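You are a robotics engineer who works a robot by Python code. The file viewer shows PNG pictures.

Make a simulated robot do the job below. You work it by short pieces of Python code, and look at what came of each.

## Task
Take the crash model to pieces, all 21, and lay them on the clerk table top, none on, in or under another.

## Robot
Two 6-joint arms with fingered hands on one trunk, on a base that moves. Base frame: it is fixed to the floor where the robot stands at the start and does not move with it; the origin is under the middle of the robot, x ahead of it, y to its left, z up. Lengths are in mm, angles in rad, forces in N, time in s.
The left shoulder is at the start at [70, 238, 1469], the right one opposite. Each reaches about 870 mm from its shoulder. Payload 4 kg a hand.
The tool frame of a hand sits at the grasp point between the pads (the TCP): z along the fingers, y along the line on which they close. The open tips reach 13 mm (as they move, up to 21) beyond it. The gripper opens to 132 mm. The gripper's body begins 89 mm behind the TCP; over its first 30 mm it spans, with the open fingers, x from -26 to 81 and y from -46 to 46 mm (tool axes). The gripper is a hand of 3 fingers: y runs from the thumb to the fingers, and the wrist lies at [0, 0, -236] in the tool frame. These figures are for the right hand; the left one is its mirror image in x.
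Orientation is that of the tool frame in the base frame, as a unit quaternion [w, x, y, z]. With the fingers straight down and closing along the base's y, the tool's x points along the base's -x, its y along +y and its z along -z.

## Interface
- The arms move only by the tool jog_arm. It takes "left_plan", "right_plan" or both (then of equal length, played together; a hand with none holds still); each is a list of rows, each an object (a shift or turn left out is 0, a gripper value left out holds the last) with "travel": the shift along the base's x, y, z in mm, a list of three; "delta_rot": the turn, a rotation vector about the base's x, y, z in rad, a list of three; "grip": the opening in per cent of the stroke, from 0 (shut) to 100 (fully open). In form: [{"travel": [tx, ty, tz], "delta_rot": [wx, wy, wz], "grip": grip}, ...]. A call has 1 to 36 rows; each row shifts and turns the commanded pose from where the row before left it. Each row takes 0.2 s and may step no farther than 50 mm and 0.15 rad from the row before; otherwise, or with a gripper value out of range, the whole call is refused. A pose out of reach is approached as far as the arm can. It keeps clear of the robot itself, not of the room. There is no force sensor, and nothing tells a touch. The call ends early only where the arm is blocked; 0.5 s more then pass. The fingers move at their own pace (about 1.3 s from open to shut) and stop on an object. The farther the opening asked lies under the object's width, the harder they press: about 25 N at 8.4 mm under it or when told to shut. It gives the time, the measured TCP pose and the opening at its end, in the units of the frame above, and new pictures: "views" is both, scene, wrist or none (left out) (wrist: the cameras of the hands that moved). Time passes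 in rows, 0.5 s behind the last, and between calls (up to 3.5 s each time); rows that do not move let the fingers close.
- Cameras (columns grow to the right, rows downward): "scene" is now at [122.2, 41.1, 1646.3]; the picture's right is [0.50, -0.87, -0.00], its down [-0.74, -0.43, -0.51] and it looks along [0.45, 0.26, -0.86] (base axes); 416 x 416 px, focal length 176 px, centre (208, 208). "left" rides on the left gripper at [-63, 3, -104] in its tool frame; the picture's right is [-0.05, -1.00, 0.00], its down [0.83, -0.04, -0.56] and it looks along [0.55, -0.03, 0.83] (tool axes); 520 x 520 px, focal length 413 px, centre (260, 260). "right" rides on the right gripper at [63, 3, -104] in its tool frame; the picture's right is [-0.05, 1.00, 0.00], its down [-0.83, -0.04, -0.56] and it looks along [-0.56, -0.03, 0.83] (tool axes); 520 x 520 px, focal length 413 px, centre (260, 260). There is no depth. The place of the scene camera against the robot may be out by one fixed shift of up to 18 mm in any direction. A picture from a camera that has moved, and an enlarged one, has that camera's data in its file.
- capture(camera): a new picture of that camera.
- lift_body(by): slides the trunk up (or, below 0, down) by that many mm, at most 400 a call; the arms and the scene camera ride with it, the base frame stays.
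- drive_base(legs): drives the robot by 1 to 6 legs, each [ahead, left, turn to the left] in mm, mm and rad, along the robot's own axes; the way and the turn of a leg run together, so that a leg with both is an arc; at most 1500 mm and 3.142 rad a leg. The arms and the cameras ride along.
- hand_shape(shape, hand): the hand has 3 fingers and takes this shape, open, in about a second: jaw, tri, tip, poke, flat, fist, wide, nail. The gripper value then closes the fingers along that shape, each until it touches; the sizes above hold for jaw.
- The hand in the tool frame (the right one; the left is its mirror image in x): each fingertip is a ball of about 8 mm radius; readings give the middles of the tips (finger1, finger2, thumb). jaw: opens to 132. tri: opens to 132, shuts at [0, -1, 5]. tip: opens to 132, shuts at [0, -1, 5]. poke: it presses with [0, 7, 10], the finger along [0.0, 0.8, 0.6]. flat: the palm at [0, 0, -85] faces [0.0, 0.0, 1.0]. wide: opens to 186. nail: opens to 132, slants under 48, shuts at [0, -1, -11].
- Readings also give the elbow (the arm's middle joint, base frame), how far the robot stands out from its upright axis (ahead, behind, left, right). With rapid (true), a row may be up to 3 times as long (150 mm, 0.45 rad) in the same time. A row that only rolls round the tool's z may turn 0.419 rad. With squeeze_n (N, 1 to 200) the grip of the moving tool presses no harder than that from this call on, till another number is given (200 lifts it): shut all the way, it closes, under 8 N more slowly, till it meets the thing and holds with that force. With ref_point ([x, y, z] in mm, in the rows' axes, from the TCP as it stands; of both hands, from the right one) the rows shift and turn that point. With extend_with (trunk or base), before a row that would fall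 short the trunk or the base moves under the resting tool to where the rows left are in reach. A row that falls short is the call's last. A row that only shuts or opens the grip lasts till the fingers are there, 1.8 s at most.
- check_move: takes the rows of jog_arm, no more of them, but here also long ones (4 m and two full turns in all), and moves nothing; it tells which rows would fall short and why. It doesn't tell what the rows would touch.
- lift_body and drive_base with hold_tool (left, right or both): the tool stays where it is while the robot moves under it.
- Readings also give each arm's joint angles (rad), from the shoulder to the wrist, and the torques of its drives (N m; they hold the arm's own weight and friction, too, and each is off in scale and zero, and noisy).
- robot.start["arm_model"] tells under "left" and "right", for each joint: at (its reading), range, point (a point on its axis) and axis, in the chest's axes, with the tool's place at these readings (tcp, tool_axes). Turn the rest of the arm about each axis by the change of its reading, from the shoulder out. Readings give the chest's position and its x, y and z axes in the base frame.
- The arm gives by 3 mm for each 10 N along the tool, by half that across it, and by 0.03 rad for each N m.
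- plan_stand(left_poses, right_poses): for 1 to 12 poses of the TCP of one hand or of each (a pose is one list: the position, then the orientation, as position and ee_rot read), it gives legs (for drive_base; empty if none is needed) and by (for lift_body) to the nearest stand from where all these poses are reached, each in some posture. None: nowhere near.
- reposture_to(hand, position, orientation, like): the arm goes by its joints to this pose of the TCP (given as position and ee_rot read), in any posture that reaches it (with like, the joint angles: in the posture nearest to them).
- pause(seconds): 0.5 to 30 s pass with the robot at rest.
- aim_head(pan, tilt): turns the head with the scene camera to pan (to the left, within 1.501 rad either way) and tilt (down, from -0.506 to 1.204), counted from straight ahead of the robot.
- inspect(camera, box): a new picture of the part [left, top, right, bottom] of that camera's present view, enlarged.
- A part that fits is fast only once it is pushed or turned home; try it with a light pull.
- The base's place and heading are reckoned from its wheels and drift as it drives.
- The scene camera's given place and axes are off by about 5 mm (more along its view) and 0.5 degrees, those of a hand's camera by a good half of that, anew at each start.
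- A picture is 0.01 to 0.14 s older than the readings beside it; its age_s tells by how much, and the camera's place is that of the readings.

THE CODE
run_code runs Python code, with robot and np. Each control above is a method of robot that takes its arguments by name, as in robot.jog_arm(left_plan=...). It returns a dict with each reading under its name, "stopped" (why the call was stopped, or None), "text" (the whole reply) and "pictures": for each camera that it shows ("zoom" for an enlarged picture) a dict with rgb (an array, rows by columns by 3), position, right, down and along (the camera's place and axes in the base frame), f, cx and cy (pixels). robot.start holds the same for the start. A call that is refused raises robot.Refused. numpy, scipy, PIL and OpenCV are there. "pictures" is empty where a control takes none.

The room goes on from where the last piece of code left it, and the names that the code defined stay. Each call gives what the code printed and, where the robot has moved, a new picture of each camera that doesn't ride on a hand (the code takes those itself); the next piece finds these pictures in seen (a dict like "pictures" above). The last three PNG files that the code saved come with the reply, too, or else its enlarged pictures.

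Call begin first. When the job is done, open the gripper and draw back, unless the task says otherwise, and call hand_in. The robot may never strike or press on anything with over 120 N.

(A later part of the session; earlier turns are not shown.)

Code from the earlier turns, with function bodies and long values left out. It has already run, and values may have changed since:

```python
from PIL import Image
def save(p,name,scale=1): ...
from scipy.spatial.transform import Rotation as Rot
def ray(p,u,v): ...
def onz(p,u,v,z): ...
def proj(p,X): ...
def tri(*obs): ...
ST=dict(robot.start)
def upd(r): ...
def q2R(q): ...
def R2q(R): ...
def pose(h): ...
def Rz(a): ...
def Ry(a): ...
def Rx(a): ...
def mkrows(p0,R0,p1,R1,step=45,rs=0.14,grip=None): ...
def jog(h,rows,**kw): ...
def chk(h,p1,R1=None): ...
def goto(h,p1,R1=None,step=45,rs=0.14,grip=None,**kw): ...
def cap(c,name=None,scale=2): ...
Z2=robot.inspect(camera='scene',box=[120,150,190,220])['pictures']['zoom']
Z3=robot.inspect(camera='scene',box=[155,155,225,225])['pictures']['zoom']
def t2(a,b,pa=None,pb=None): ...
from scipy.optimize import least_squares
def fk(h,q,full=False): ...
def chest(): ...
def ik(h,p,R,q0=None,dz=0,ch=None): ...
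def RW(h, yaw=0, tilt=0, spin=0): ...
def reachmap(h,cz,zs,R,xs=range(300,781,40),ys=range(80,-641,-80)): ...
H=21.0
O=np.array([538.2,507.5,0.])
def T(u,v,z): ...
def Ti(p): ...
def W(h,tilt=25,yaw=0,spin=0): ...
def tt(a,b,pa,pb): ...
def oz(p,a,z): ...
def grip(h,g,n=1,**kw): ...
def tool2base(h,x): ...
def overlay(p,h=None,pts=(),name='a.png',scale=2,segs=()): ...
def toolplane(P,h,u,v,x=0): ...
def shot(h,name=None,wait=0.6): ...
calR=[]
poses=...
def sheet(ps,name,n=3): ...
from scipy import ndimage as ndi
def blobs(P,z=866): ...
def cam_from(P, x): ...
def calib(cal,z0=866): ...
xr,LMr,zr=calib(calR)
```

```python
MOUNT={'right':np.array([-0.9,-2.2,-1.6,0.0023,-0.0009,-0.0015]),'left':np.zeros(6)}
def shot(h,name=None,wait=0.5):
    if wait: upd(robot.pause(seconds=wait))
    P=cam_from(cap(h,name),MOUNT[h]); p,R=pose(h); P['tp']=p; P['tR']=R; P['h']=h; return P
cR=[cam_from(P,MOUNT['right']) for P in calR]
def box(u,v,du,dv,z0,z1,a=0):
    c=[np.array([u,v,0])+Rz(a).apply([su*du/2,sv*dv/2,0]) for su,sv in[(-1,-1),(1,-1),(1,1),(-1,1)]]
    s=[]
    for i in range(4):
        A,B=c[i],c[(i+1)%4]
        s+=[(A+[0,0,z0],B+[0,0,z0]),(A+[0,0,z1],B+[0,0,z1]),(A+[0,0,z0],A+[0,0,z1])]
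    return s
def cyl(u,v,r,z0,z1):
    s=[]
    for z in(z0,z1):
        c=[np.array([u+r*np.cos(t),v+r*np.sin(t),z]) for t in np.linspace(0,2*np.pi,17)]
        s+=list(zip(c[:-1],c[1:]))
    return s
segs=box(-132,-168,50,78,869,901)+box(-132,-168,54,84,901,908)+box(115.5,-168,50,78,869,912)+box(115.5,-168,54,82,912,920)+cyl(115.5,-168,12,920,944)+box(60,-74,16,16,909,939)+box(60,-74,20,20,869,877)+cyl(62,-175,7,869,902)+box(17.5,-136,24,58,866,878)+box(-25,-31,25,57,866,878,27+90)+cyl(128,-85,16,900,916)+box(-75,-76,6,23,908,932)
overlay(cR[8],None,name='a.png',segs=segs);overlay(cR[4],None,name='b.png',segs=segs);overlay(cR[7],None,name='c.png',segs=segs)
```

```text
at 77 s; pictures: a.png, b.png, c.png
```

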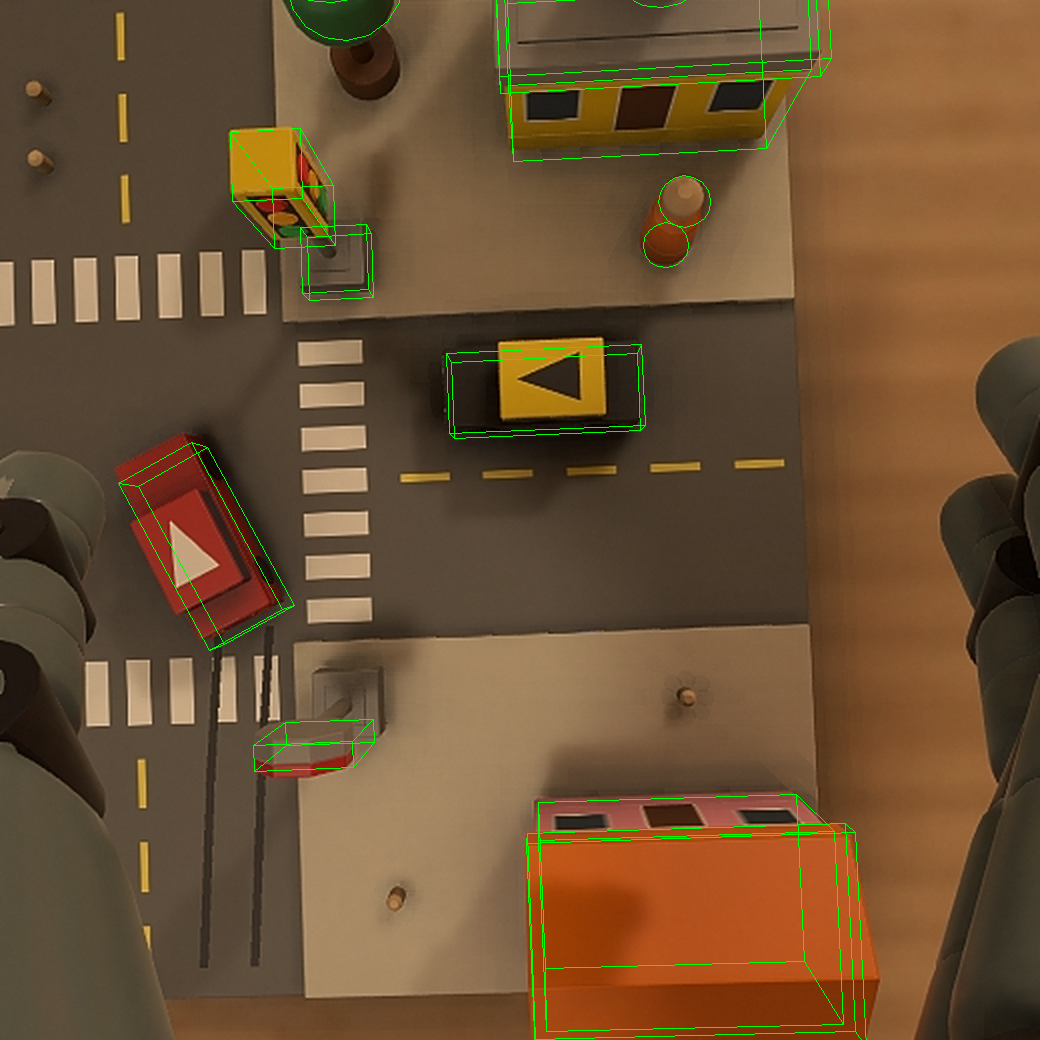

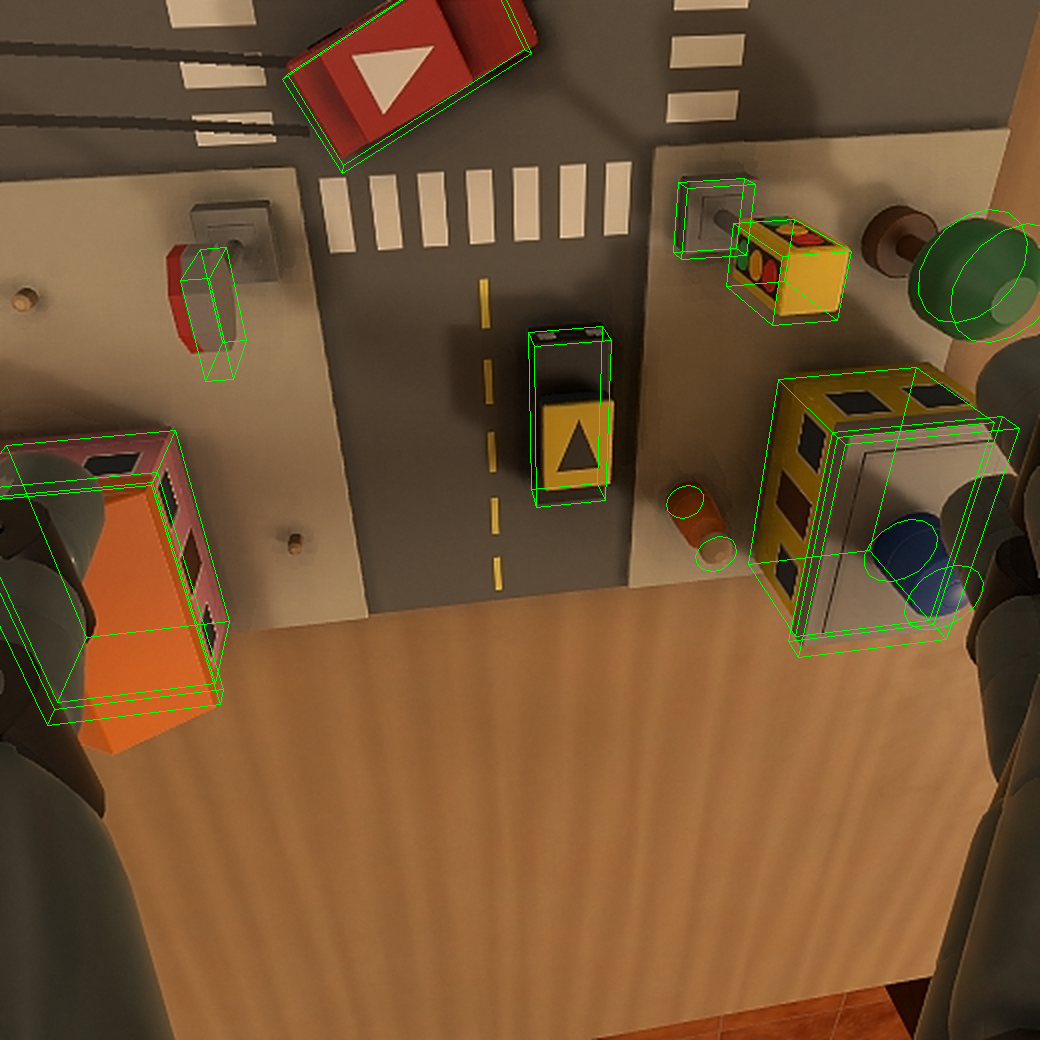

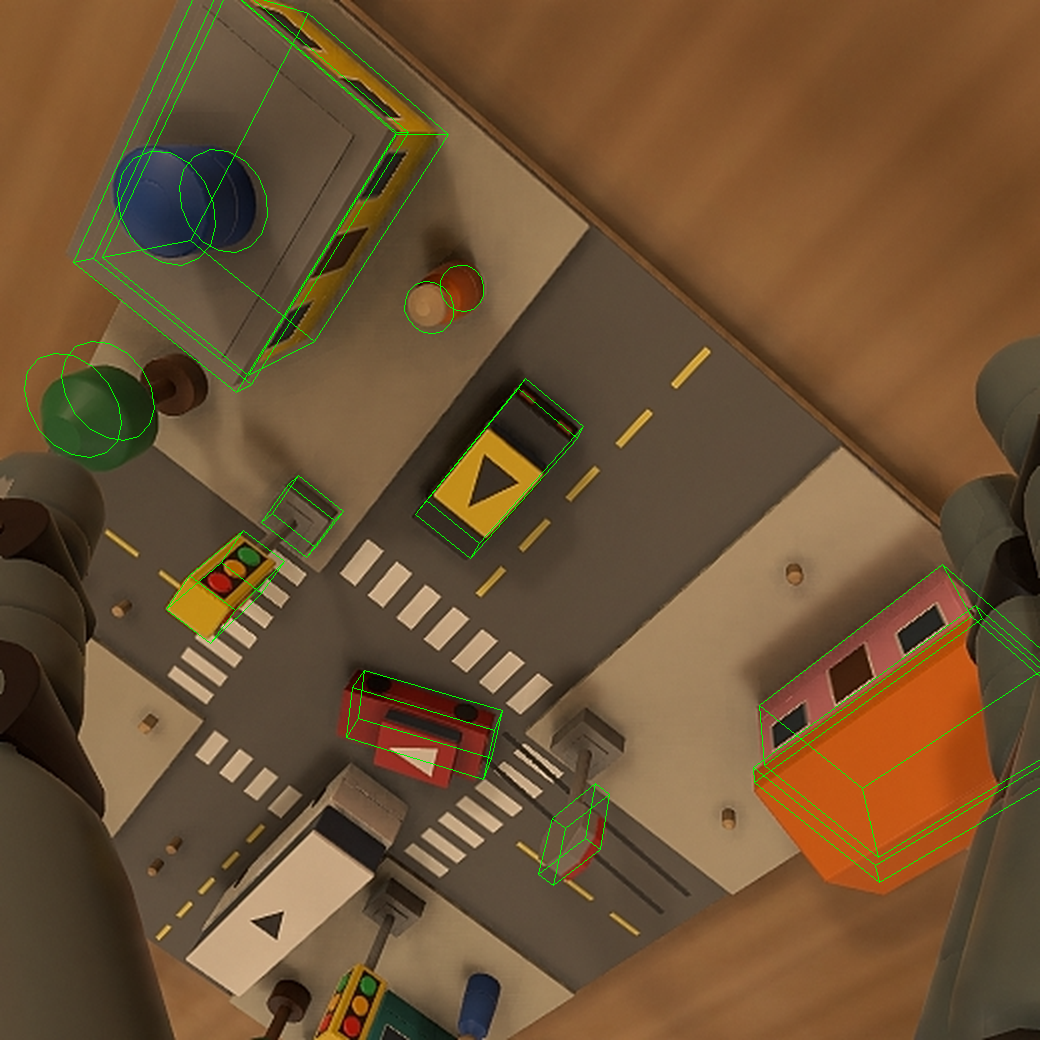

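```python
def tn(*obs):
    X,e=tri(*[(P,a/2,b/2) for P,a,b in obs]); return Ti(X),e
a,b,c=cR[8],cR[4],cR[7]
print('ridge L',*tn((a,533,988),(c,825,880)))
print('ridge R',*tn((a,879,980),(b,115,753)))
print('eave FL',*tn((a,528,844),(b,153,487),(c,755,786)))
print('tree top',*tn((b,1013,300),(c,65,437)))
print('tree base',*tn((a,364,59),(b,904,242),(c,171,386)))
print('sign base top',*tn((a,346,700),(b,230,243),(c,588,748)))
print('sign base corner',*tn((a,312,670),(b,270,208),(c,552,745)))
print('grey roof NL top',*tn((a,498,67),(b,834,446),(c,236,390)))
print('yellow base NL',*tn((a,509,148),(b,781,377),(c,312,339)))
print('tl top corner',*tn((a,230,131),(b,850,251),(c,168,608)))
print('fig',*tn((a,683,197),(b,715,550),(c,427,306)))
print('red tri',*tn((a,172,522),(b,433,46),(c,390,748)))
def height_diff(P,top,bot,ztop):
    X=onz(P,top[0]/2,top[1]/2,ztop)
    zs=np.arange(ztop-40,ztop,0.1); e=[np.linalg.norm(proj(P,[X[0],X[1],z])*2-bot) for z in zs]
    return ztop-zs[np.argmin(e)],min(e)
print(height_diff(Z3,(613,800),(610,820),869),height_diff(Z2,(82,727),(92,745),869))
z=robot.inspect(camera='scene',box=[225,195,295,265])['pictures']['zoom']; Z4=z; save(z,'a.png',2)
```

```text
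ridge L [-131.3 -126.8  927.8] [0. 0.]
ridge R [-132.7 -207.2  926.1] [0.2 0.2]
eave FL [-104.7 -126.1  909.5] [0.2 0.5 0.4]
tree top [120.6 -84.5 928. ] [0.2 0.2]
tree base [121.7 -84.2 874.4] [0.5 0.3 0.2]
sign base top [-75.5 -72.  873.8] [2.4 2.1 0.2]
sign base corner [-64.6 -63.1 874.8] [1.2 0.6 0.7]
grey roof NL top [  88.4 -127.4  919.9] [2.2 2.8 0.7]
yellow base NL [  92.6 -128.5  868.8] [2.2 1.2 1.1]
tl top corner [ 68.2 -66.  938.3] [0.4 0.1 0.3]
fig [  63.  -174.7  900.5] [0.9 0.9 0.1]
red tri [-18.6 -26.5 887.9] [0.9 0.7 0.4]
(np.float64(18.899999999995202), np.float64(3.4381949278161246)) (np.float64(13.799999999994043), np.float64(3.374324901493918))
at 77 s; pictures: a.png
```

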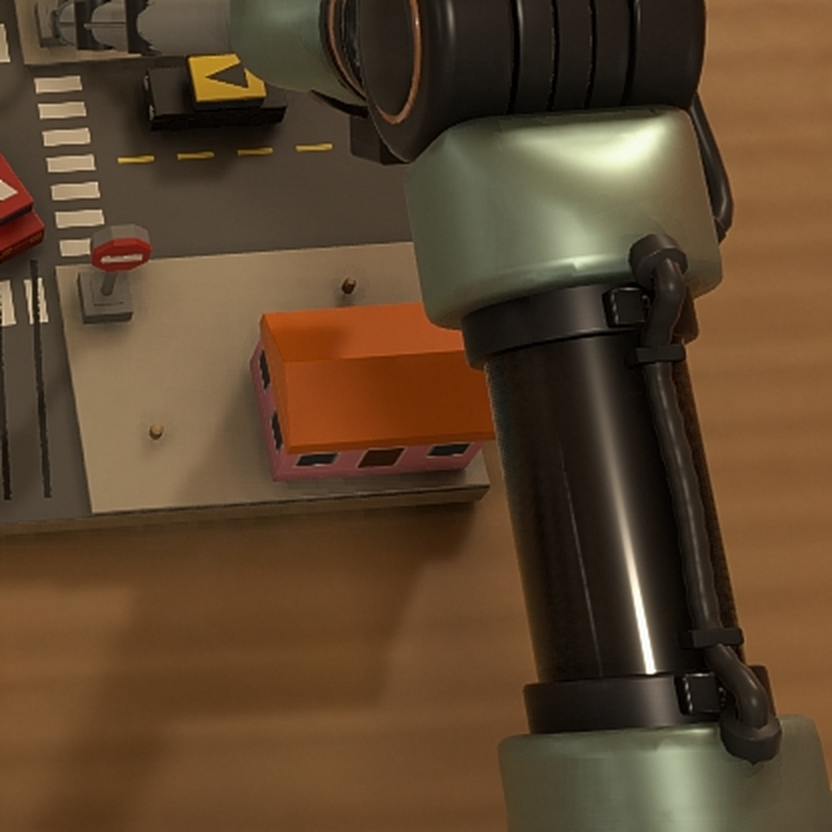

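```python
print(height_diff(Z4,(490,487),(483,500),868))
CMD={}
def sync(h): CMD[h]=pose(h)
sync('left');sync('right')
def go(h,uvz=None,R=None,step=40,rs=0.13,grip=None,check=True,quiet=False,**kw):
    p0,R0=CMD[h]
    p1=p0 if uvz is None else T(*uvz); R1=R0 if R is None else R
    rows=mkrows(p0,R0,p1,R1,step,rs,grip)
    if check:
        t=robot.check_move(**{h+'_plan':[{'travel':[float(x) for x in p1-p0],'delta_rot':[float(x) for x in (R1*R0.inv()).as_rotvec()]}]})['text']
        if not t.startswith('every row'): raise RuntimeError(t)
    r=jog(h,rows,**kw); CMD[h]=(p1,R1)
    p,Rm=pose(h); e=Rz(H).inv().apply(p-p1); ea=np.degrees((Rm*R1.inv()).magnitude())
    if not quiet or np.linalg.norm(e)>4: print('at',Ti(p),'err',e,round(ea,1),'open',ST[h+'_opening'])
    if r.get('stopped') or np.linalg.norm(e)>9 or ea>3:
        print(r['text'][:300]); sync(h); raise RuntimeError('fell short')
    return r
def cur(h): return Ti(CMD[h][0])
def pct(mm): return mm/1.32
go('right',(-132,-167,990),W('right',0),grip=pct(100))
go('right',(-132,-167,945))
P=shot('right'); overlay(P,'right',[(-132,-167+41,912),(-132,-167-41,912)],segs=box(-132,-167,54,82,903,909))
```

```text
(np.float64(12.499999999993747), np.float64(2.7333867641208167))
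at [-132.7 -166.9  990.7] err [-0.7  0.1  0.7] 0.2 open 96.4
at [-133.4 -166.   945.4] err [-1.4  1.   0.4] 0.2 open 97.0
at 80 s; pictures: scene, a.png
```

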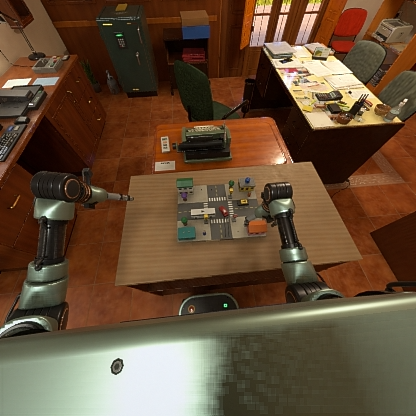

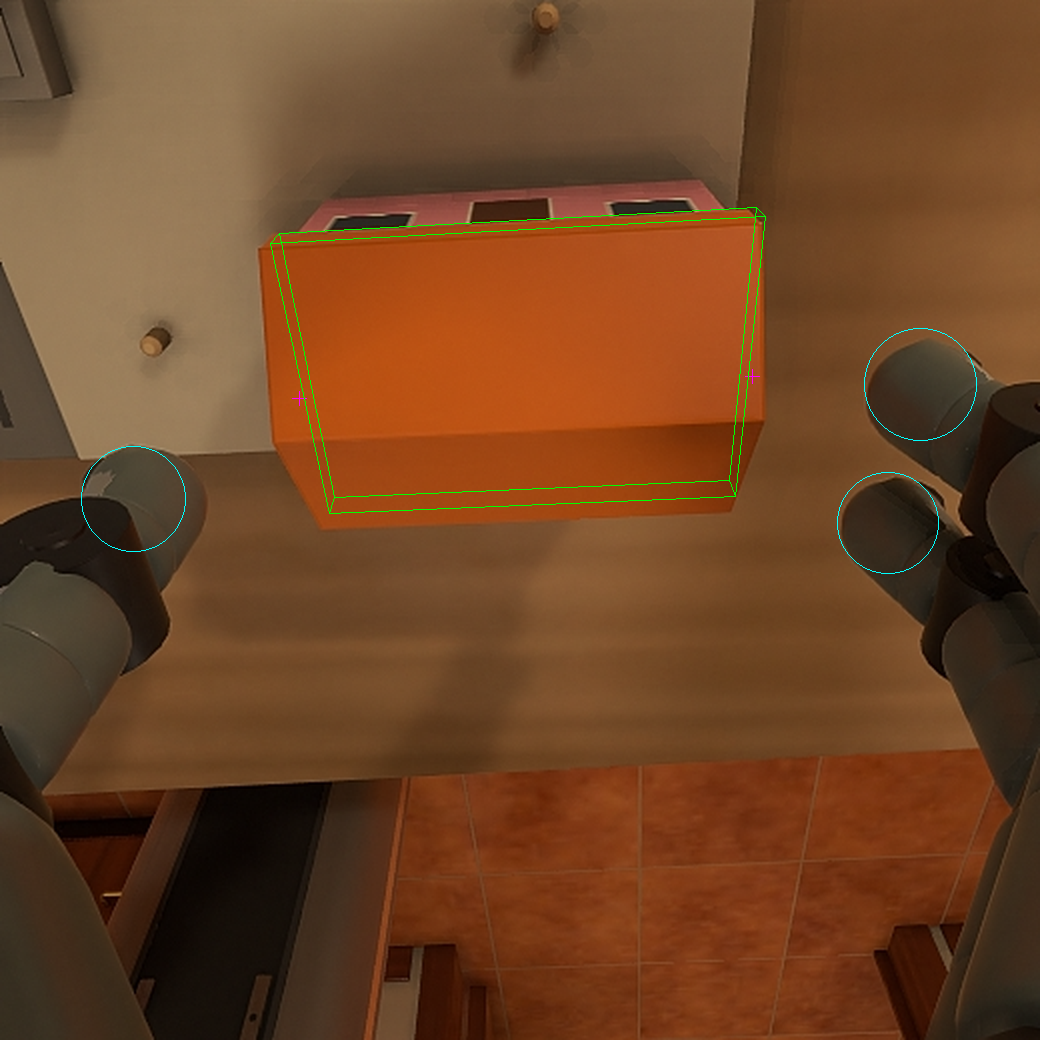

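```python
go('right',(-132.5,-167,918),step=10)
grip('right',0,squeeze_n=22); print(ST['right_opening'],ST['right_fingertips'],ST['right_joint torques'])
P1=shot('right')
go('right',(-132.5,-167,932),step=2); print(ST['right_joint torques'])
P2=shot('right')
Z=robot.inspect(camera='scene',box=[215,195,285,265])['pictures']['zoom']
sheet([P1,P2],'a.png',2); save(Z,'b.png',2)
```

```text
at [-133.2 -166.3  919.2] err [-0.7  0.7  1.2] 0.2 open 97.0
74.7 [[12.4, 44.5, 4.7], [-12.2, 45.5, 5.0], [-0.2, -48.9, 4.2]] [8.65, 0.9, -0.1, 5.84, -0.03, 0.2, 0.06]
at [-131.9 -166.6  933.3] err [0.6 0.4 1.3] 0.2 open 74.6
[8.96, 1.12, 0.01, 5.77, 0.09, 0.1, 0.05]
at 86 s; pictures: scene, a.png, b.png
```

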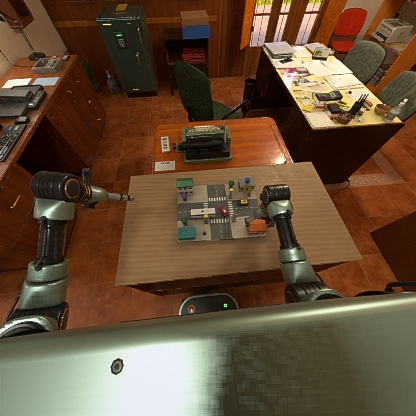

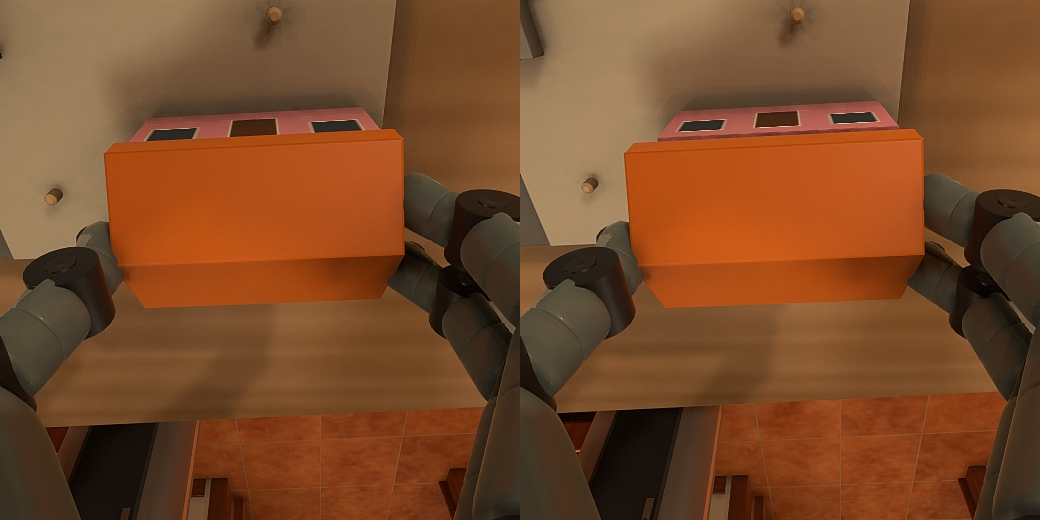

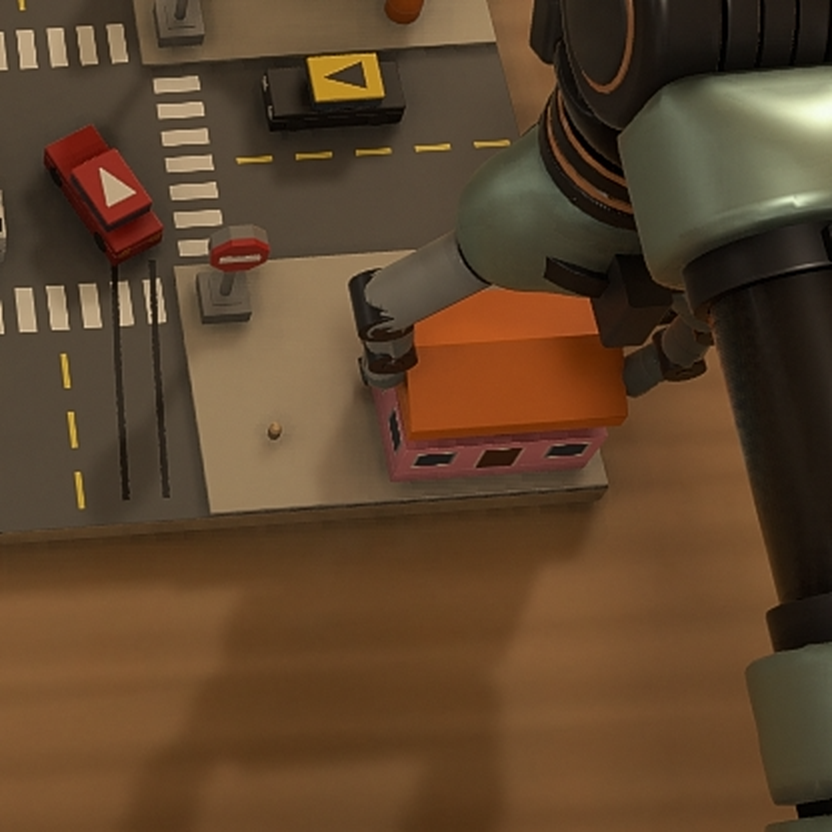

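```python
go('right',(-132.5,-167,965),step=15)
go('right',(-230,-460,950),step=30)
go('right',(-230,-460,876),step=15)
for z in (872,870,868,866,864):
    go('right',(-230,-460,z),step=2,check=False); tq=ST['right_joint torques']; print(z,tq)
    if z==872: tq0=np.array(tq)
    elif abs(tq[0]-tq0[0])>1.5 or abs(tq[3]-tq0[3])>1.2: break
P=shot('right','a.png')
```

```text
at [-131.6 -166.6  965.7] err [0.9 0.4 0.7] 0.2 open 74.6
at [-230.9 -462.5  948. ] err [-0.9 -2.5 -2. ] 0.4 open 74.6
at [-230.6 -460.   874.9] err [-0.6 -0.  -1.1] 0.3 open 74.3
at [-230.6 -457.6  871.6] err [-0.6  2.4 -0.4] 0.2 open 74.3
872 [4.46, 13.51, -0.14, 3.3, 0.11, 0.12, 0.11]
at [-230.  -458.3  869.8] err [-0.   1.7 -0.2] 0.1 open 74.3
870 [4.51, 13.08, -0.19, 3.47, 0.01, 0.14, 0.09]
at [-231.2 -460.   868.8] err [-1.2  0.   0.8] 0.1 open 74.3
868 [5.28, 12.66, -0.22, 3.06, 0.02, 0.21, 0.05]
at [-231.3 -458.7  867. ] err [-1.3  1.3  1. ] 0.2 open 74.3
866 [3.97, 13.09, -0.05, 3.22, 0.16, 0.12, 0.1]
at [-231.6 -458.9  866.8] err [-1.6  1.1  2.8] 0.2 open 74.2
864 [4.25, 11.0, -0.11, 2.22, 0.06, 0.2, -0.01]
at 95 s; pictures: scene, a.png
```

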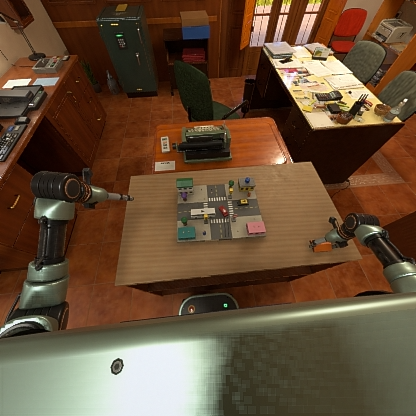

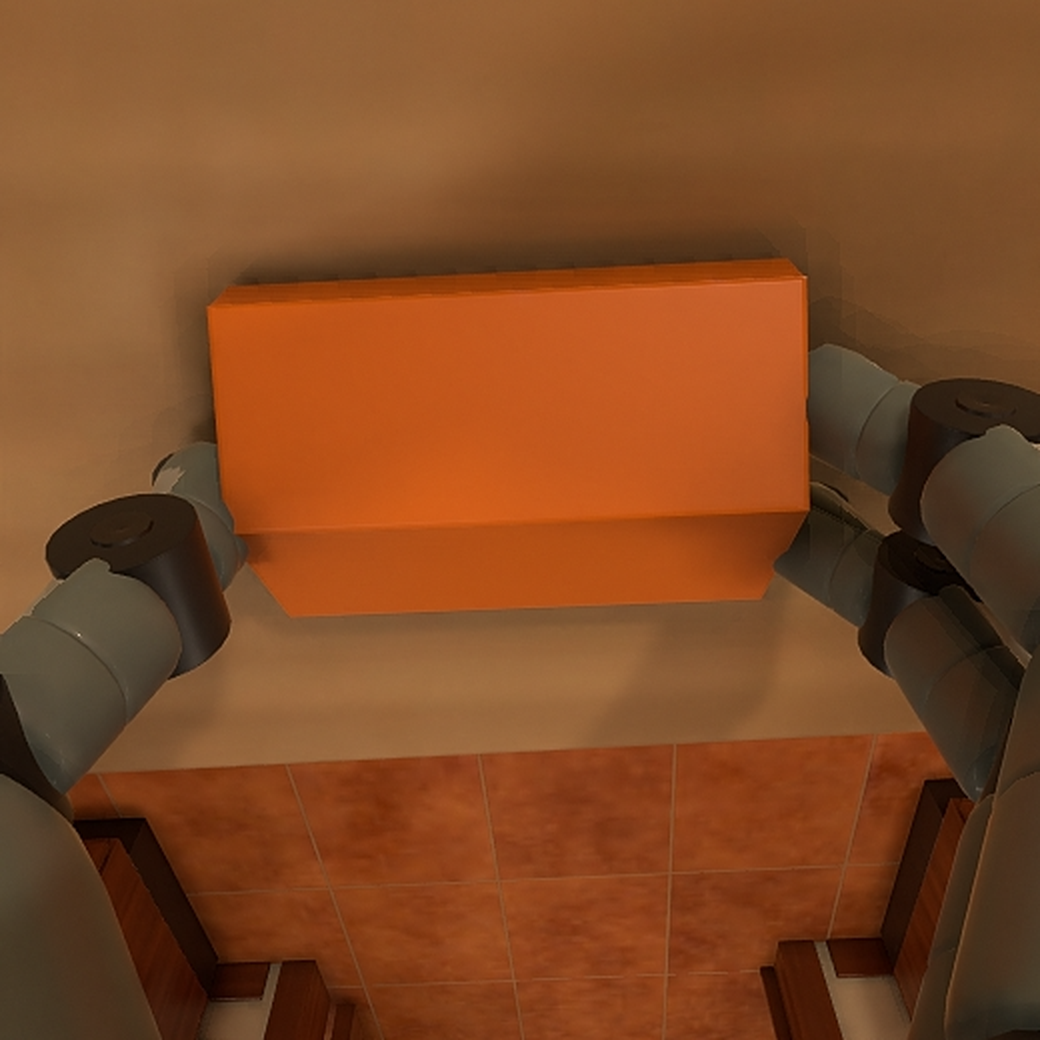

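```python
go('right',(-230,-460,866),check=False)
grip('right',pct(100))
go('right',(-230,-460,900),step=10)
go('right',(-230,-460,950),step=25)
Pa=shot('right')
go('right',(-132.5,-167,965),step=35)
go('right',(-132.5,-167,935),step=15)
P=shot('right'); overlay(P,'right',segs=box(-133,-167,50,76,868,904),name='b.png'); save(Pa,'a.png')
```

```text
at [-231.5 -458.9  867. ] err [-1.5  1.1  1. ] 0.2 open 74.2
at [-230.3 -460.   901.3] err [-0.3 -0.   1.3] 0.1 open 97.2
at [-229.8 -458.4  950.3] err [0.2 1.6 0.3] 0.2 open 97.2
at [-133.  -166.4  965.2] err [-0.5  0.6  0.2] 0.1 open 96.9
at [-133.9 -165.1  936.4] err [-1.4  1.9  1.4] 0.1 open 96.9
at 104 s; pictures: scene, b.png, a.png
```

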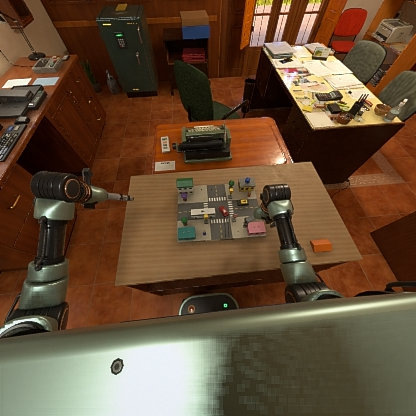

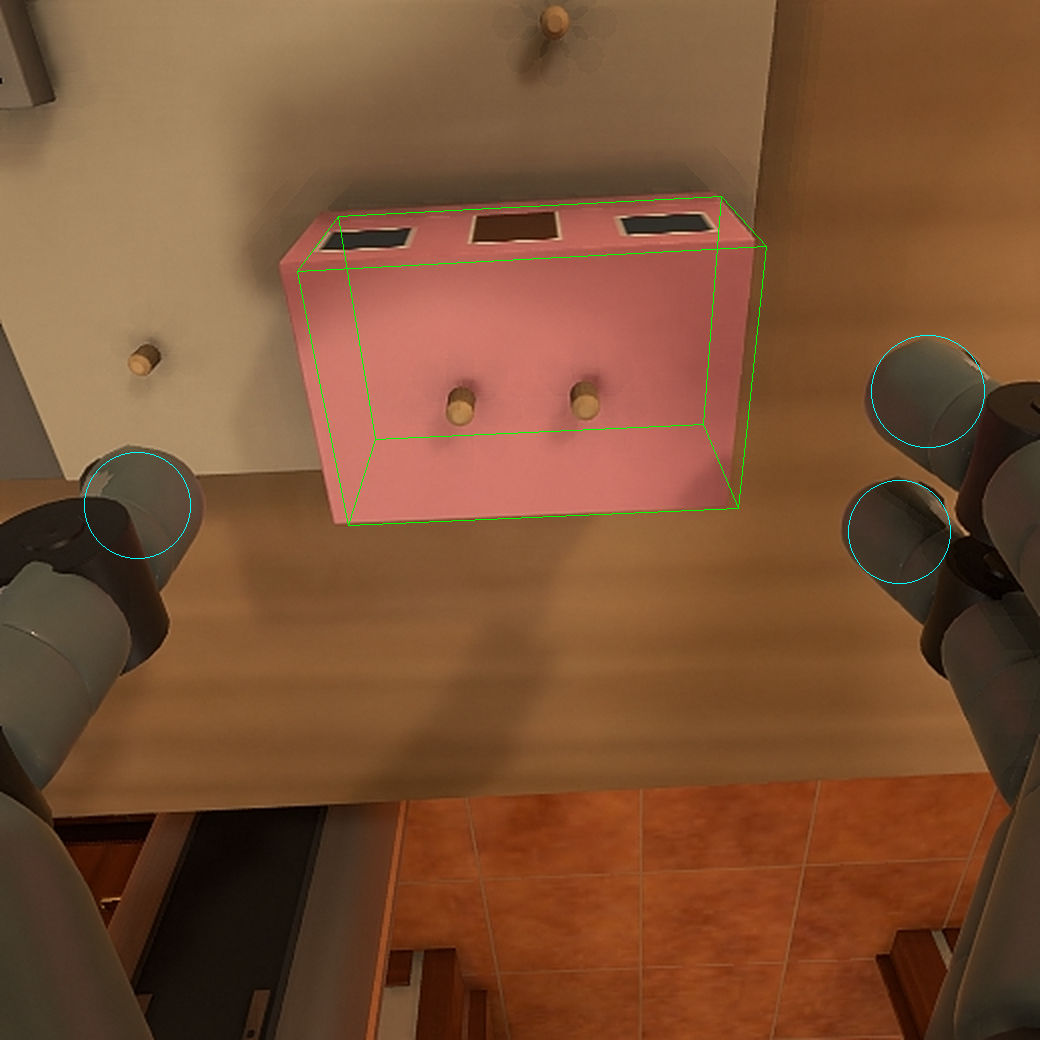

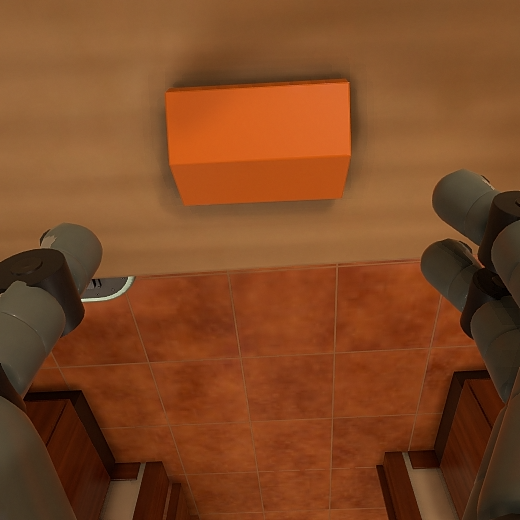

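```python
def Jz(h):
    q=np.array(ST[h+'_joint angles'],float); P0=fk(h,q)[0]; J=np.zeros(7)
    for i in(0,1,3,4,5):
        d=q.copy(); d[i]+=1e-4; J[i]=(fk(h,d)[0][2]-P0[2])/1e-4/1000
    return J
SIG=np.array([.4,.4,1,.2,.1,.1,1])
def Fup(h,tq0):
    J=Jz(h); d=np.array(ST[h+'_joint torques'])-tq0
    return float(-(J*d/SIG**2).sum()/(J*J/SIG**2).sum())
def pick(h,uvz,sq=20,lift=14,name='a.png'):
    go(h,uvz,step=8)
    grip(h,0,squeeze_n=sq); print('held',ST[h+'_opening'],ST[h+'_fingertips'])
    P1=shot(h,wait=0); tq0=np.array(ST[h+'_joint torques'])
    go(h,(uvz[0],uvz[1],uvz[2]+lift),step=2); print('F',round(Fup(h,tq0),1))
    P2=shot(h,wait=0); sheet([P1,P2],name,2); return P1,P2
def setdown(h,u,v,zexp,opening,extra=4,rise=60,name='b.png'):
    go(h,(u,v,zexp+14),step=15,quiet=True)
    go(h,(u,v,zexp+5),step=4,quiet=True,check=False); tq0=np.array(ST[h+'_joint torques']); log=[]
    z=zexp+5
    while z>zexp-extra+0.1:
        z-=1.5; go(h,(u,v,z),check=False,quiet=True); F=Fup(h,tq0); log.append((round(z,1),round(ST[h+'_position'][2],1),round(F,1)))
        if F>2.5: break
    print(log,'open',ST[h+'_opening'])
    P1=shot(h,wait=0)
    grip(h,pct(opening))
    go(h,(u,v,z+24),step=6,quiet=True); go(h,(u,v,z+rise),step=20,quiet=True)
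    P2=shot(h,wait=0); sheet([P1,P2],name,2); return P1,P2
pick('right',(-132.5,-166,893),22);
```

```text
at [-134.3 -165.2  894.2] err [-1.8  0.8  1.2] 0.1 open 96.9
held 72.7 [[11.1, 44.5, 5.0], [-11.4, 44.8, 5.0], [0.2, -45.0, 4.2]]
at [-133.7 -165.4  908.1] err [-1.2  0.6  1.1] 0.1 open 71.2
F -1.3
at 109 s; pictures: scene, a.png
```

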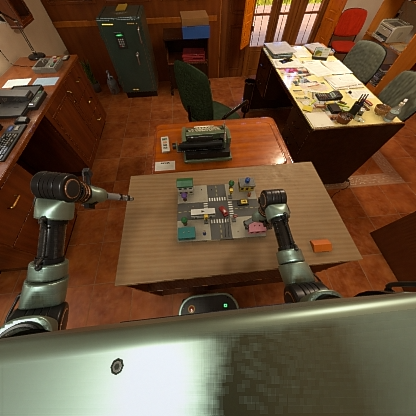

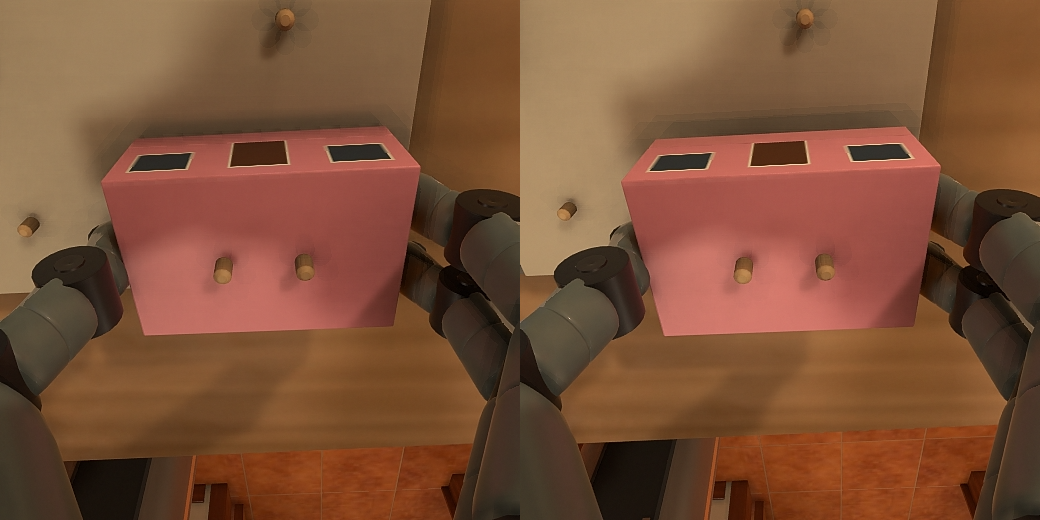

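```python
go('right',(-132.5,-166,945),step=15)
go('right',(-145,-460,930),step=30)
setdown('right',-145,-460,877,96);
go('right',(-145,-400,990),step=30)
for R in (W('right',0,0,90),W('right',0,0,-80)):
    for z in (990,925):
        print(chk('right',T(-76,-73,z),R)[:250])
```

```text
at [-133.5 -165.1  944.8] err [-1.   0.9 -0.2] 0.2 open 71.2
at [-144.5 -460.3  929.5] err [ 0.5 -0.3 -0.5] 0.1 open 71.2
[(880.5, 881.7, 0.4), (879.0, 878.4, 0.4), (877.5, 877.8, 0.1), (876.0, 877.2, 0.0), (874.5, 874.8, 1.3), (873.0, 874.7, 3.8)] open 71.1
at [-145.8 -397.6  990.4] err [-0.8  2.4  0.4] 0.3 open 94.8
right hand would fall short: row 1 (row 1: the arm would meet the robot's body; short by 19.0 mm and 0.087 rad; no clear posture reaches the last pose from here; it does with the base 71.0 mm ahead and 71.0 to the left; it does with the tool turned b
right hand would fall short: row 1 (row 1: the arm would meet the robot's body; short by 9.0 mm and 0.035 rad; no clear posture reaches the last pose from here; it does with the base 71.0 mm ahead and 71.0 to the left; it does with the tool turned by
right hand would fall short: row 1 (row 1: the arm would meet the robot's body; short by 18.0 mm and 0.07 rad; no clear posture reaches the last pose from here; it does with the base 71.0 mm ahead and 71.0 to the left; it does with the tool turned by
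right hand would fall short: row 1 (row 1: the arm would meet the robot's body; short by 9.0 mm and 0.035 rad; no clear posture reaches the last pose from here; it does with the base 71.0 mm ahead and 71.0 to the left; it does with the tool turned by
at 123 s; pictures: scene, b.png
```

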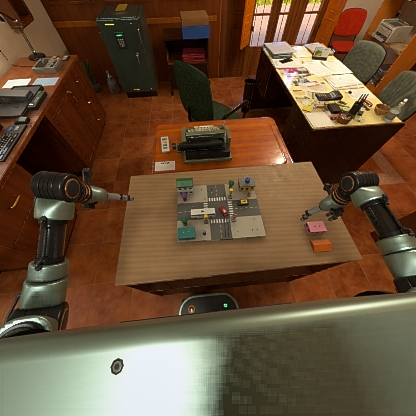

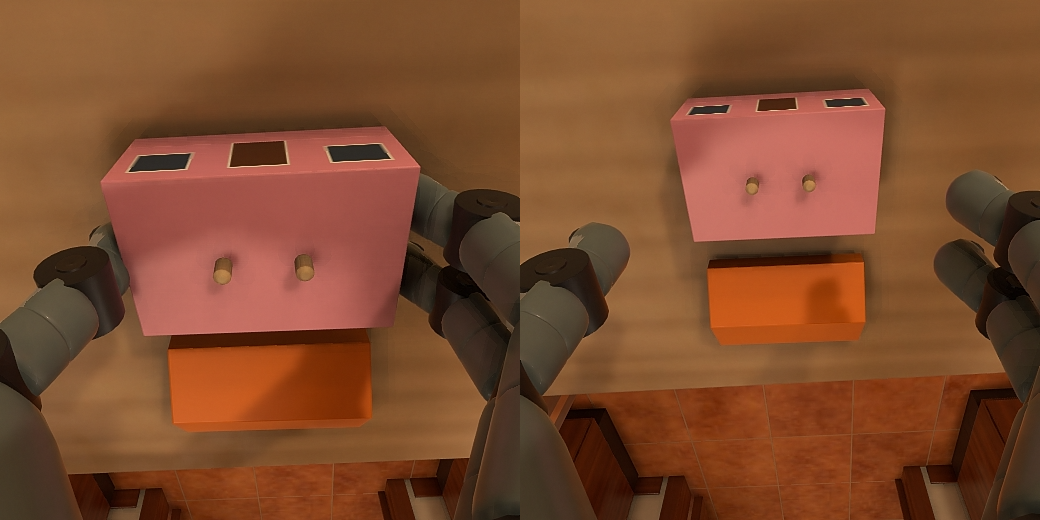

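```python
def reach(h,uvz,R,dz=0):
    for q0 in (ST[h+'_joint angles'],[0.5,0.1,0,1.0,0.1,-1.4,1.5],[0.5,0.8,0,1.2,0.8,-1.4,1.5],[0.5,0.8,0,1.2,0.8,-1.4,0]):
        q,e,el=ik(h,T(*uvz),R,q0=q0,dz=dz)
        if e<1: break
    return '%s e%.0f q2 %.2f q4 %.2f q6 %.2f q7 %.2f elbow %s'%(uvz,e,q[1],q[3],q[5],q[6],Ti(el))
for dz,t in((-120,8),(-150,8),(-120,12)):
    print(dz,t)
    for p in[(117,-168,890),(117,-168,985),(121,-84,915),(121,-84,990),(60,-74,925),(60,-74,1000),(62,-175,888),(100,-310,865),(100,-310,960),(20,-400,865),(20,-400,960),(-60,-460,865),(-60,-460,950)]:
        print('  ',reach('right',p,W('right',t),dz))
```

```text
-120 8
   (117, -168, 890) e0 q2 0.03 q4 0.52 q6 -1.33 q7 1.56 elbow [-226.7 -164.  1186. ]
   (117, -168, 985) e0 q2 0.04 q4 0.86 q6 -1.65 q7 1.56 elbow [-230.4 -165.2 1179.9]
   (121, -84, 915) e0 q2 -0.10 q4 0.52 q6 -1.37 q7 1.68 elbow [-223.1 -119.7 1197.1]
   (121, -84, 990) e0 q2 -0.11 q4 0.79 q6 -1.62 q7 1.67 elbow [-225.6 -117.1 1193.3]
   (60, -74, 925) e0 q2 -0.15 q4 1.12 q6 -1.65 q7 1.66 elbow [-285.7 -104.9 1118.5]
   (60, -74, 1000) e0 q2 -0.17 q4 1.25 q6 -1.85 q7 1.64 elbow [-272.2 -100.5 1133.3]
   (62, -175, 888) e0 q2 0.05 q4 1.05 q6 -1.56 q7 1.56 elbow [-287.6 -171.1 1110.9]
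   (100, -310, 865) e2 q2 0.26 q4 0.19 q6 -1.12 q7 1.31 elbow [-218.1 -234.4 1222.8]
   (100, -310, 960) e0 q2 0.29 q4 0.78 q6 -1.56 q7 1.38 elbow [-242.9 -245.2 1182.1]
   (20, -400, 865) e0 q2 0.48 q4 0.87 q6 -1.42 q7 1.29 elbow [-312.2 -301.8 1133.6]
   (20, -400, 960) e0 q2 0.55 q4 1.13 q6 -1.68 q7 1.36 elbow [-316.  -321.5 1144.6]
   (-60, -460, 865) e0 q2 0.70 q4 1.14 q6 -1.43 q7 1.31 elbow [-393.4 -362.9 1125.8]
   (-60, -460, 950) e0 q2 0.82 q4 1.34 q6 -1.60 q7 1.42 elbow [-400.5 -391.  1151.4]
-150 8
   (117, -168, 890) e0 q2 0.04 q4 0.67 q6 -1.45 q7 1.56 elbow [-232.  -164.5 1147.3]
   (117, -168, 985) e0 q2 0.04 q4 0.91 q6 -1.73 q7 1.56 elbow [-226.5 -165.4 1156.3]
   (121, -84, 915) e0 q2 -0.11 q4 0.66 q6 -1.49 q7 1.67 elbow [-226.7 -118.6 1160.9]
   (121, -84, 990) e0 q2 -0.11 q4 0.84 q6 -1.70 q7 1.67 elbow [-222.4 -116.3 1169.4]
   (60, -74, 925) e0 q2 -0.16 q4 1.18 q6 -1.74 q7 1.65 elbow [-281.5 -103.  1093. ]
   (60, -74, 1000) e0 q2 -0.17 q4 1.29 q6 -1.92 q7 1.64 elbow [-264.4  -99.2 1112.3]
   (62, -175, 888) e0 q2 0.06 q4 1.13 q6 -1.65 q7 1.57 elbow [-285.4 -171.8 1082.9]
   (100, -310, 865) e0 q2 0.27 q4 0.50 q6 -1.33 q7 1.35 elbow [-235.3 -238.4 1161.1]
   (100, -310, 960) e0 q2 0.30 q4 0.85 q6 -1.65 q7 1.39 elbow [-241.3 -247.6 1156. ]
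   (20, -400, 865) e0 q2 0.50 q4 0.97 q6 -1.50 q7 1.32 elbow [-316.3 -308.6 1104.6]
   (20, -400, 960) e0 q2 0.57 q4 1.18 q6 -1.75 q7 1.38 elbow [-312.6 -326.3 1121.9]
   (-60, -460, 865) e0 q2 0.74 q4 1.22 q6 -1.49 q7 1.35 elbow [-397.7 -373.4 1103.7]
   (-60, -460, 950) e0 q2 0.86 q4 1.39 q6 -1.66 q7 1.45 elbow [-399.6 -399.2 1132.1]
-120 12
   (117, -168, 890) e0 q2 0.04 q4 0.72 q6 -1.35 q7 1.56 elbow [-247.2 -164.8 1155.1]
   (117, -168, 985) e0 q2 0.04 q4 0.99 q6 -1.64 q7 1.57 elbow [-244.  -165.9 1159.6]
   (121, -84, 915) e0 q2 -0.11 q4 0.73 q6 -1.40 q7 1.67 elbow [-242.6 -118.  1165.7]
   (121, -84, 990) e0 q2 -0.12 q4 0.93 q6 -1.62 q7 1.66 elbow [-239.5 -115.  1171. ]
   (60, -74, 925) e0 q2 -0.16 q4 1.21 q6 -1.62 q7 1.65 elbow [-300.7 -102.2 1105.6]
   (60, -74, 1000) e0 q2 -0.18 q4 1.34 q6 -1.81 q7 1.63 elbow [-285.3  -97.2 1120.8]
   (62, -175, 888) e0 q2 0.06 q4 1.15 q6 -1.52 q7 1.57 elbow [-303.3 -172.2 1097.5]
   (100, -310, 865) e0 q2 0.27 q4 0.55 q6 -1.22 q7 1.34 elbow [-249.2 -239.3 1169.9]
   (100, -310, 960) e0 q2 0.31 q4 0.92 q6 -1.55 q7 1.40 elbow [-259.  -250.5 1161.6]
   (20, -400, 865) e0 q2 0.50 q4 0.98 q6 -1.37 q7 1.31 elbow [-331.5 -308.8 1122.3]
   (20, -400, 960) e0 q2 0.58 q4 1.22 q6 -1.62 q7 1.40 elbow [-333.5 -330.5 1136.7]
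   (-60, -460, 865) e0 q2 0.74 q4 1.21 q6 -1.35 q7 1.34 elbow [-412.1 -371.6 1125.4]
   (-60, -460, 950) e0 q2 0.87 q4 1.40 q6 -1.50 q7 1.46 elbow [-419.8 -402.5 1156.1]
at 123 s; pictures: none, as the robot has not moved
```

```python
print(Ti(ST['left_position']))
lp=cur('left'); go('left',(lp[0]+60,lp[1],lp[2]+60))
go('right',(-20,-330,1120),W('right',25))
def lift(by):
    c0=np.array(ST['chest position']); r=upd(robot.lift_body(by=by)); 
    for h in('left','right'): sync(h)
    print('chest',ST['chest position'],Ti(ST['left_position']),Ti(ST['right_position']))
lift(-150)
go('right',(80,-300,1000),W('right',8),grip=pct(50))
go('right',(117,-168,1000))
go('right',(117,-168,965),step=15)
P=shot('right'); overlay(P,'right',segs=cyl(117,-168,12,920,942)+box(117,-168,54,80,911,920),name='a.png')
```

```text
[ -64.   417.9 1102.1]
at [  -3.2  419.2 1161. ] err [ 0.8  0.3 -0.8] 0.2 open 132.0
at [ -20.4 -328.6 1122.1] err [-0.4  1.4  2.1] 0.4 open 94.8
chest [-27.1, 374.6, 1318.3] [  -3.7  420.  1012.4] [ -20.7 -329.1  972.1]
at [  79.4 -300.1  999.9] err [-0.6 -0.1 -0.1] 0.3 open 54.8
at [ 116.4 -166.6  999.8] err [-0.6  1.4 -0.2] 0.3 open 50.3
at [ 117.4 -167.6  963.2] err [ 0.4  0.4 -1.8] 0.3 open 50.3
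at 134 s; pictures: scene, a.png
```

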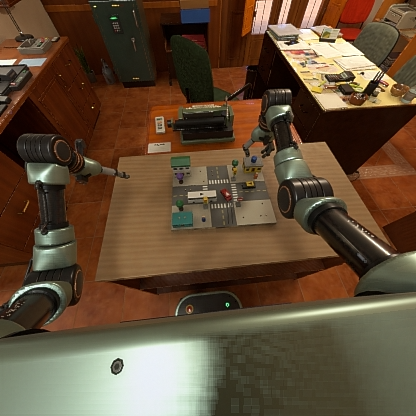

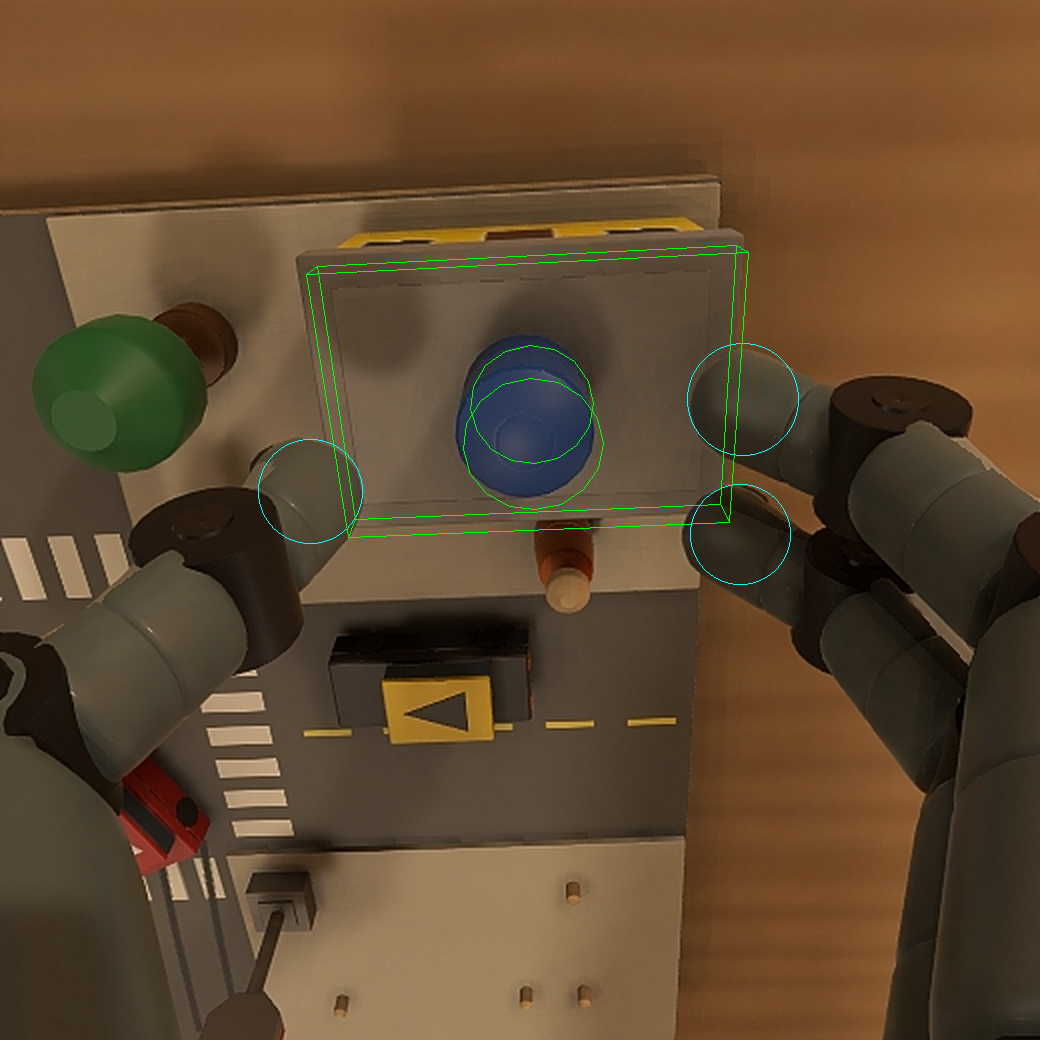

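```python
go('right',(118.5,-166.5,955),step=10)
pick('right',(118.5,-166.5,937.5),15);
```

```text
at [ 120.1 -166.4  955. ] err [1.6 0.1 0. ] 0.3 open 50.3
at [ 119.9 -166.7  937.2] err [ 1.4 -0.2 -0.3] 0.3 open 50.3
held 16.8 [[12.6, 14.4, 5.1], [-12.0, 15.8, 5.6], [0.5, -16.6, 2.9]]
at [ 119.8 -166.7  950.5] err [ 1.3 -0.2 -1. ] 0.3 open 16.8
F 0.4
at 139 s; pictures: scene, a.png
```

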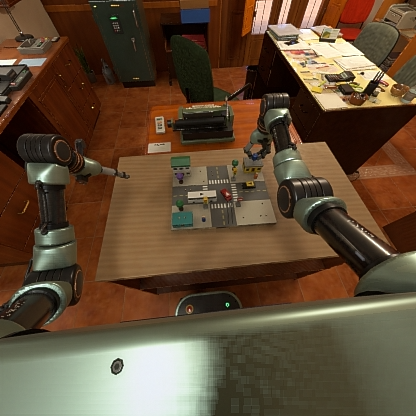

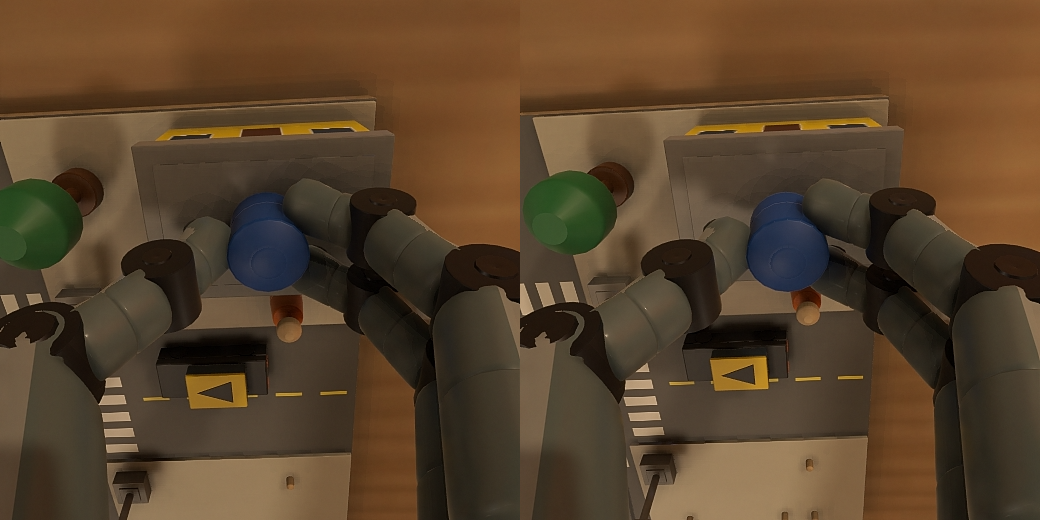

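```python
go('right',(118.5,-166.5,975),step=15)
go('right',(60,-320,965),step=30)
go('right',(-55,-480,930),step=30)
setdown('right',-55,-480,867.5,46);
go('right',(0,-400,990))
go('right',(121,-120,1000),grip=pct(50))
go('right',(122,-84,985))
go('right',(122,-84,955),step=15)
P=shot('right'); overlay(P,'right',segs=cyl(122,-84,16,905,915)+cyl(122,-84,9.5,868,876)+cyl(122,-84,6,928,928)+box(60,-74,16,16,909,939),name='a.png')
```

```text
at [ 118.3 -164.   974.8] err [-0.2  2.5 -0.2] 0.3 open 16.8
at [  61.5 -318.7  965.9] err [1.5 1.3 0.9] 0.2 open 16.8
at [ -51.4 -478.   928.8] err [ 3.6  2.  -1.2] 0.2 open 16.8
[(871.0, 870.9, 0.1), (869.5, 868.1, 0.1), (868.0, 867.6, 2.8)] open 16.8
at [   1.1 -401.6  990.3] err [ 1.1 -1.6  0.3] 0.2 open 45.9
at [ 122.5 -118.1  998.4] err [ 1.5  1.9 -1.6] 0.3 open 50.1
at [122.4 -81.8 983.2] err [ 0.4  2.2 -1.8] 0.3 open 50.1
at [122.2 -82.5 952.3] err [ 0.2  1.5 -2.7] 0.3 open 50.1
at 157 s; pictures: scene, b.png, a.png
```

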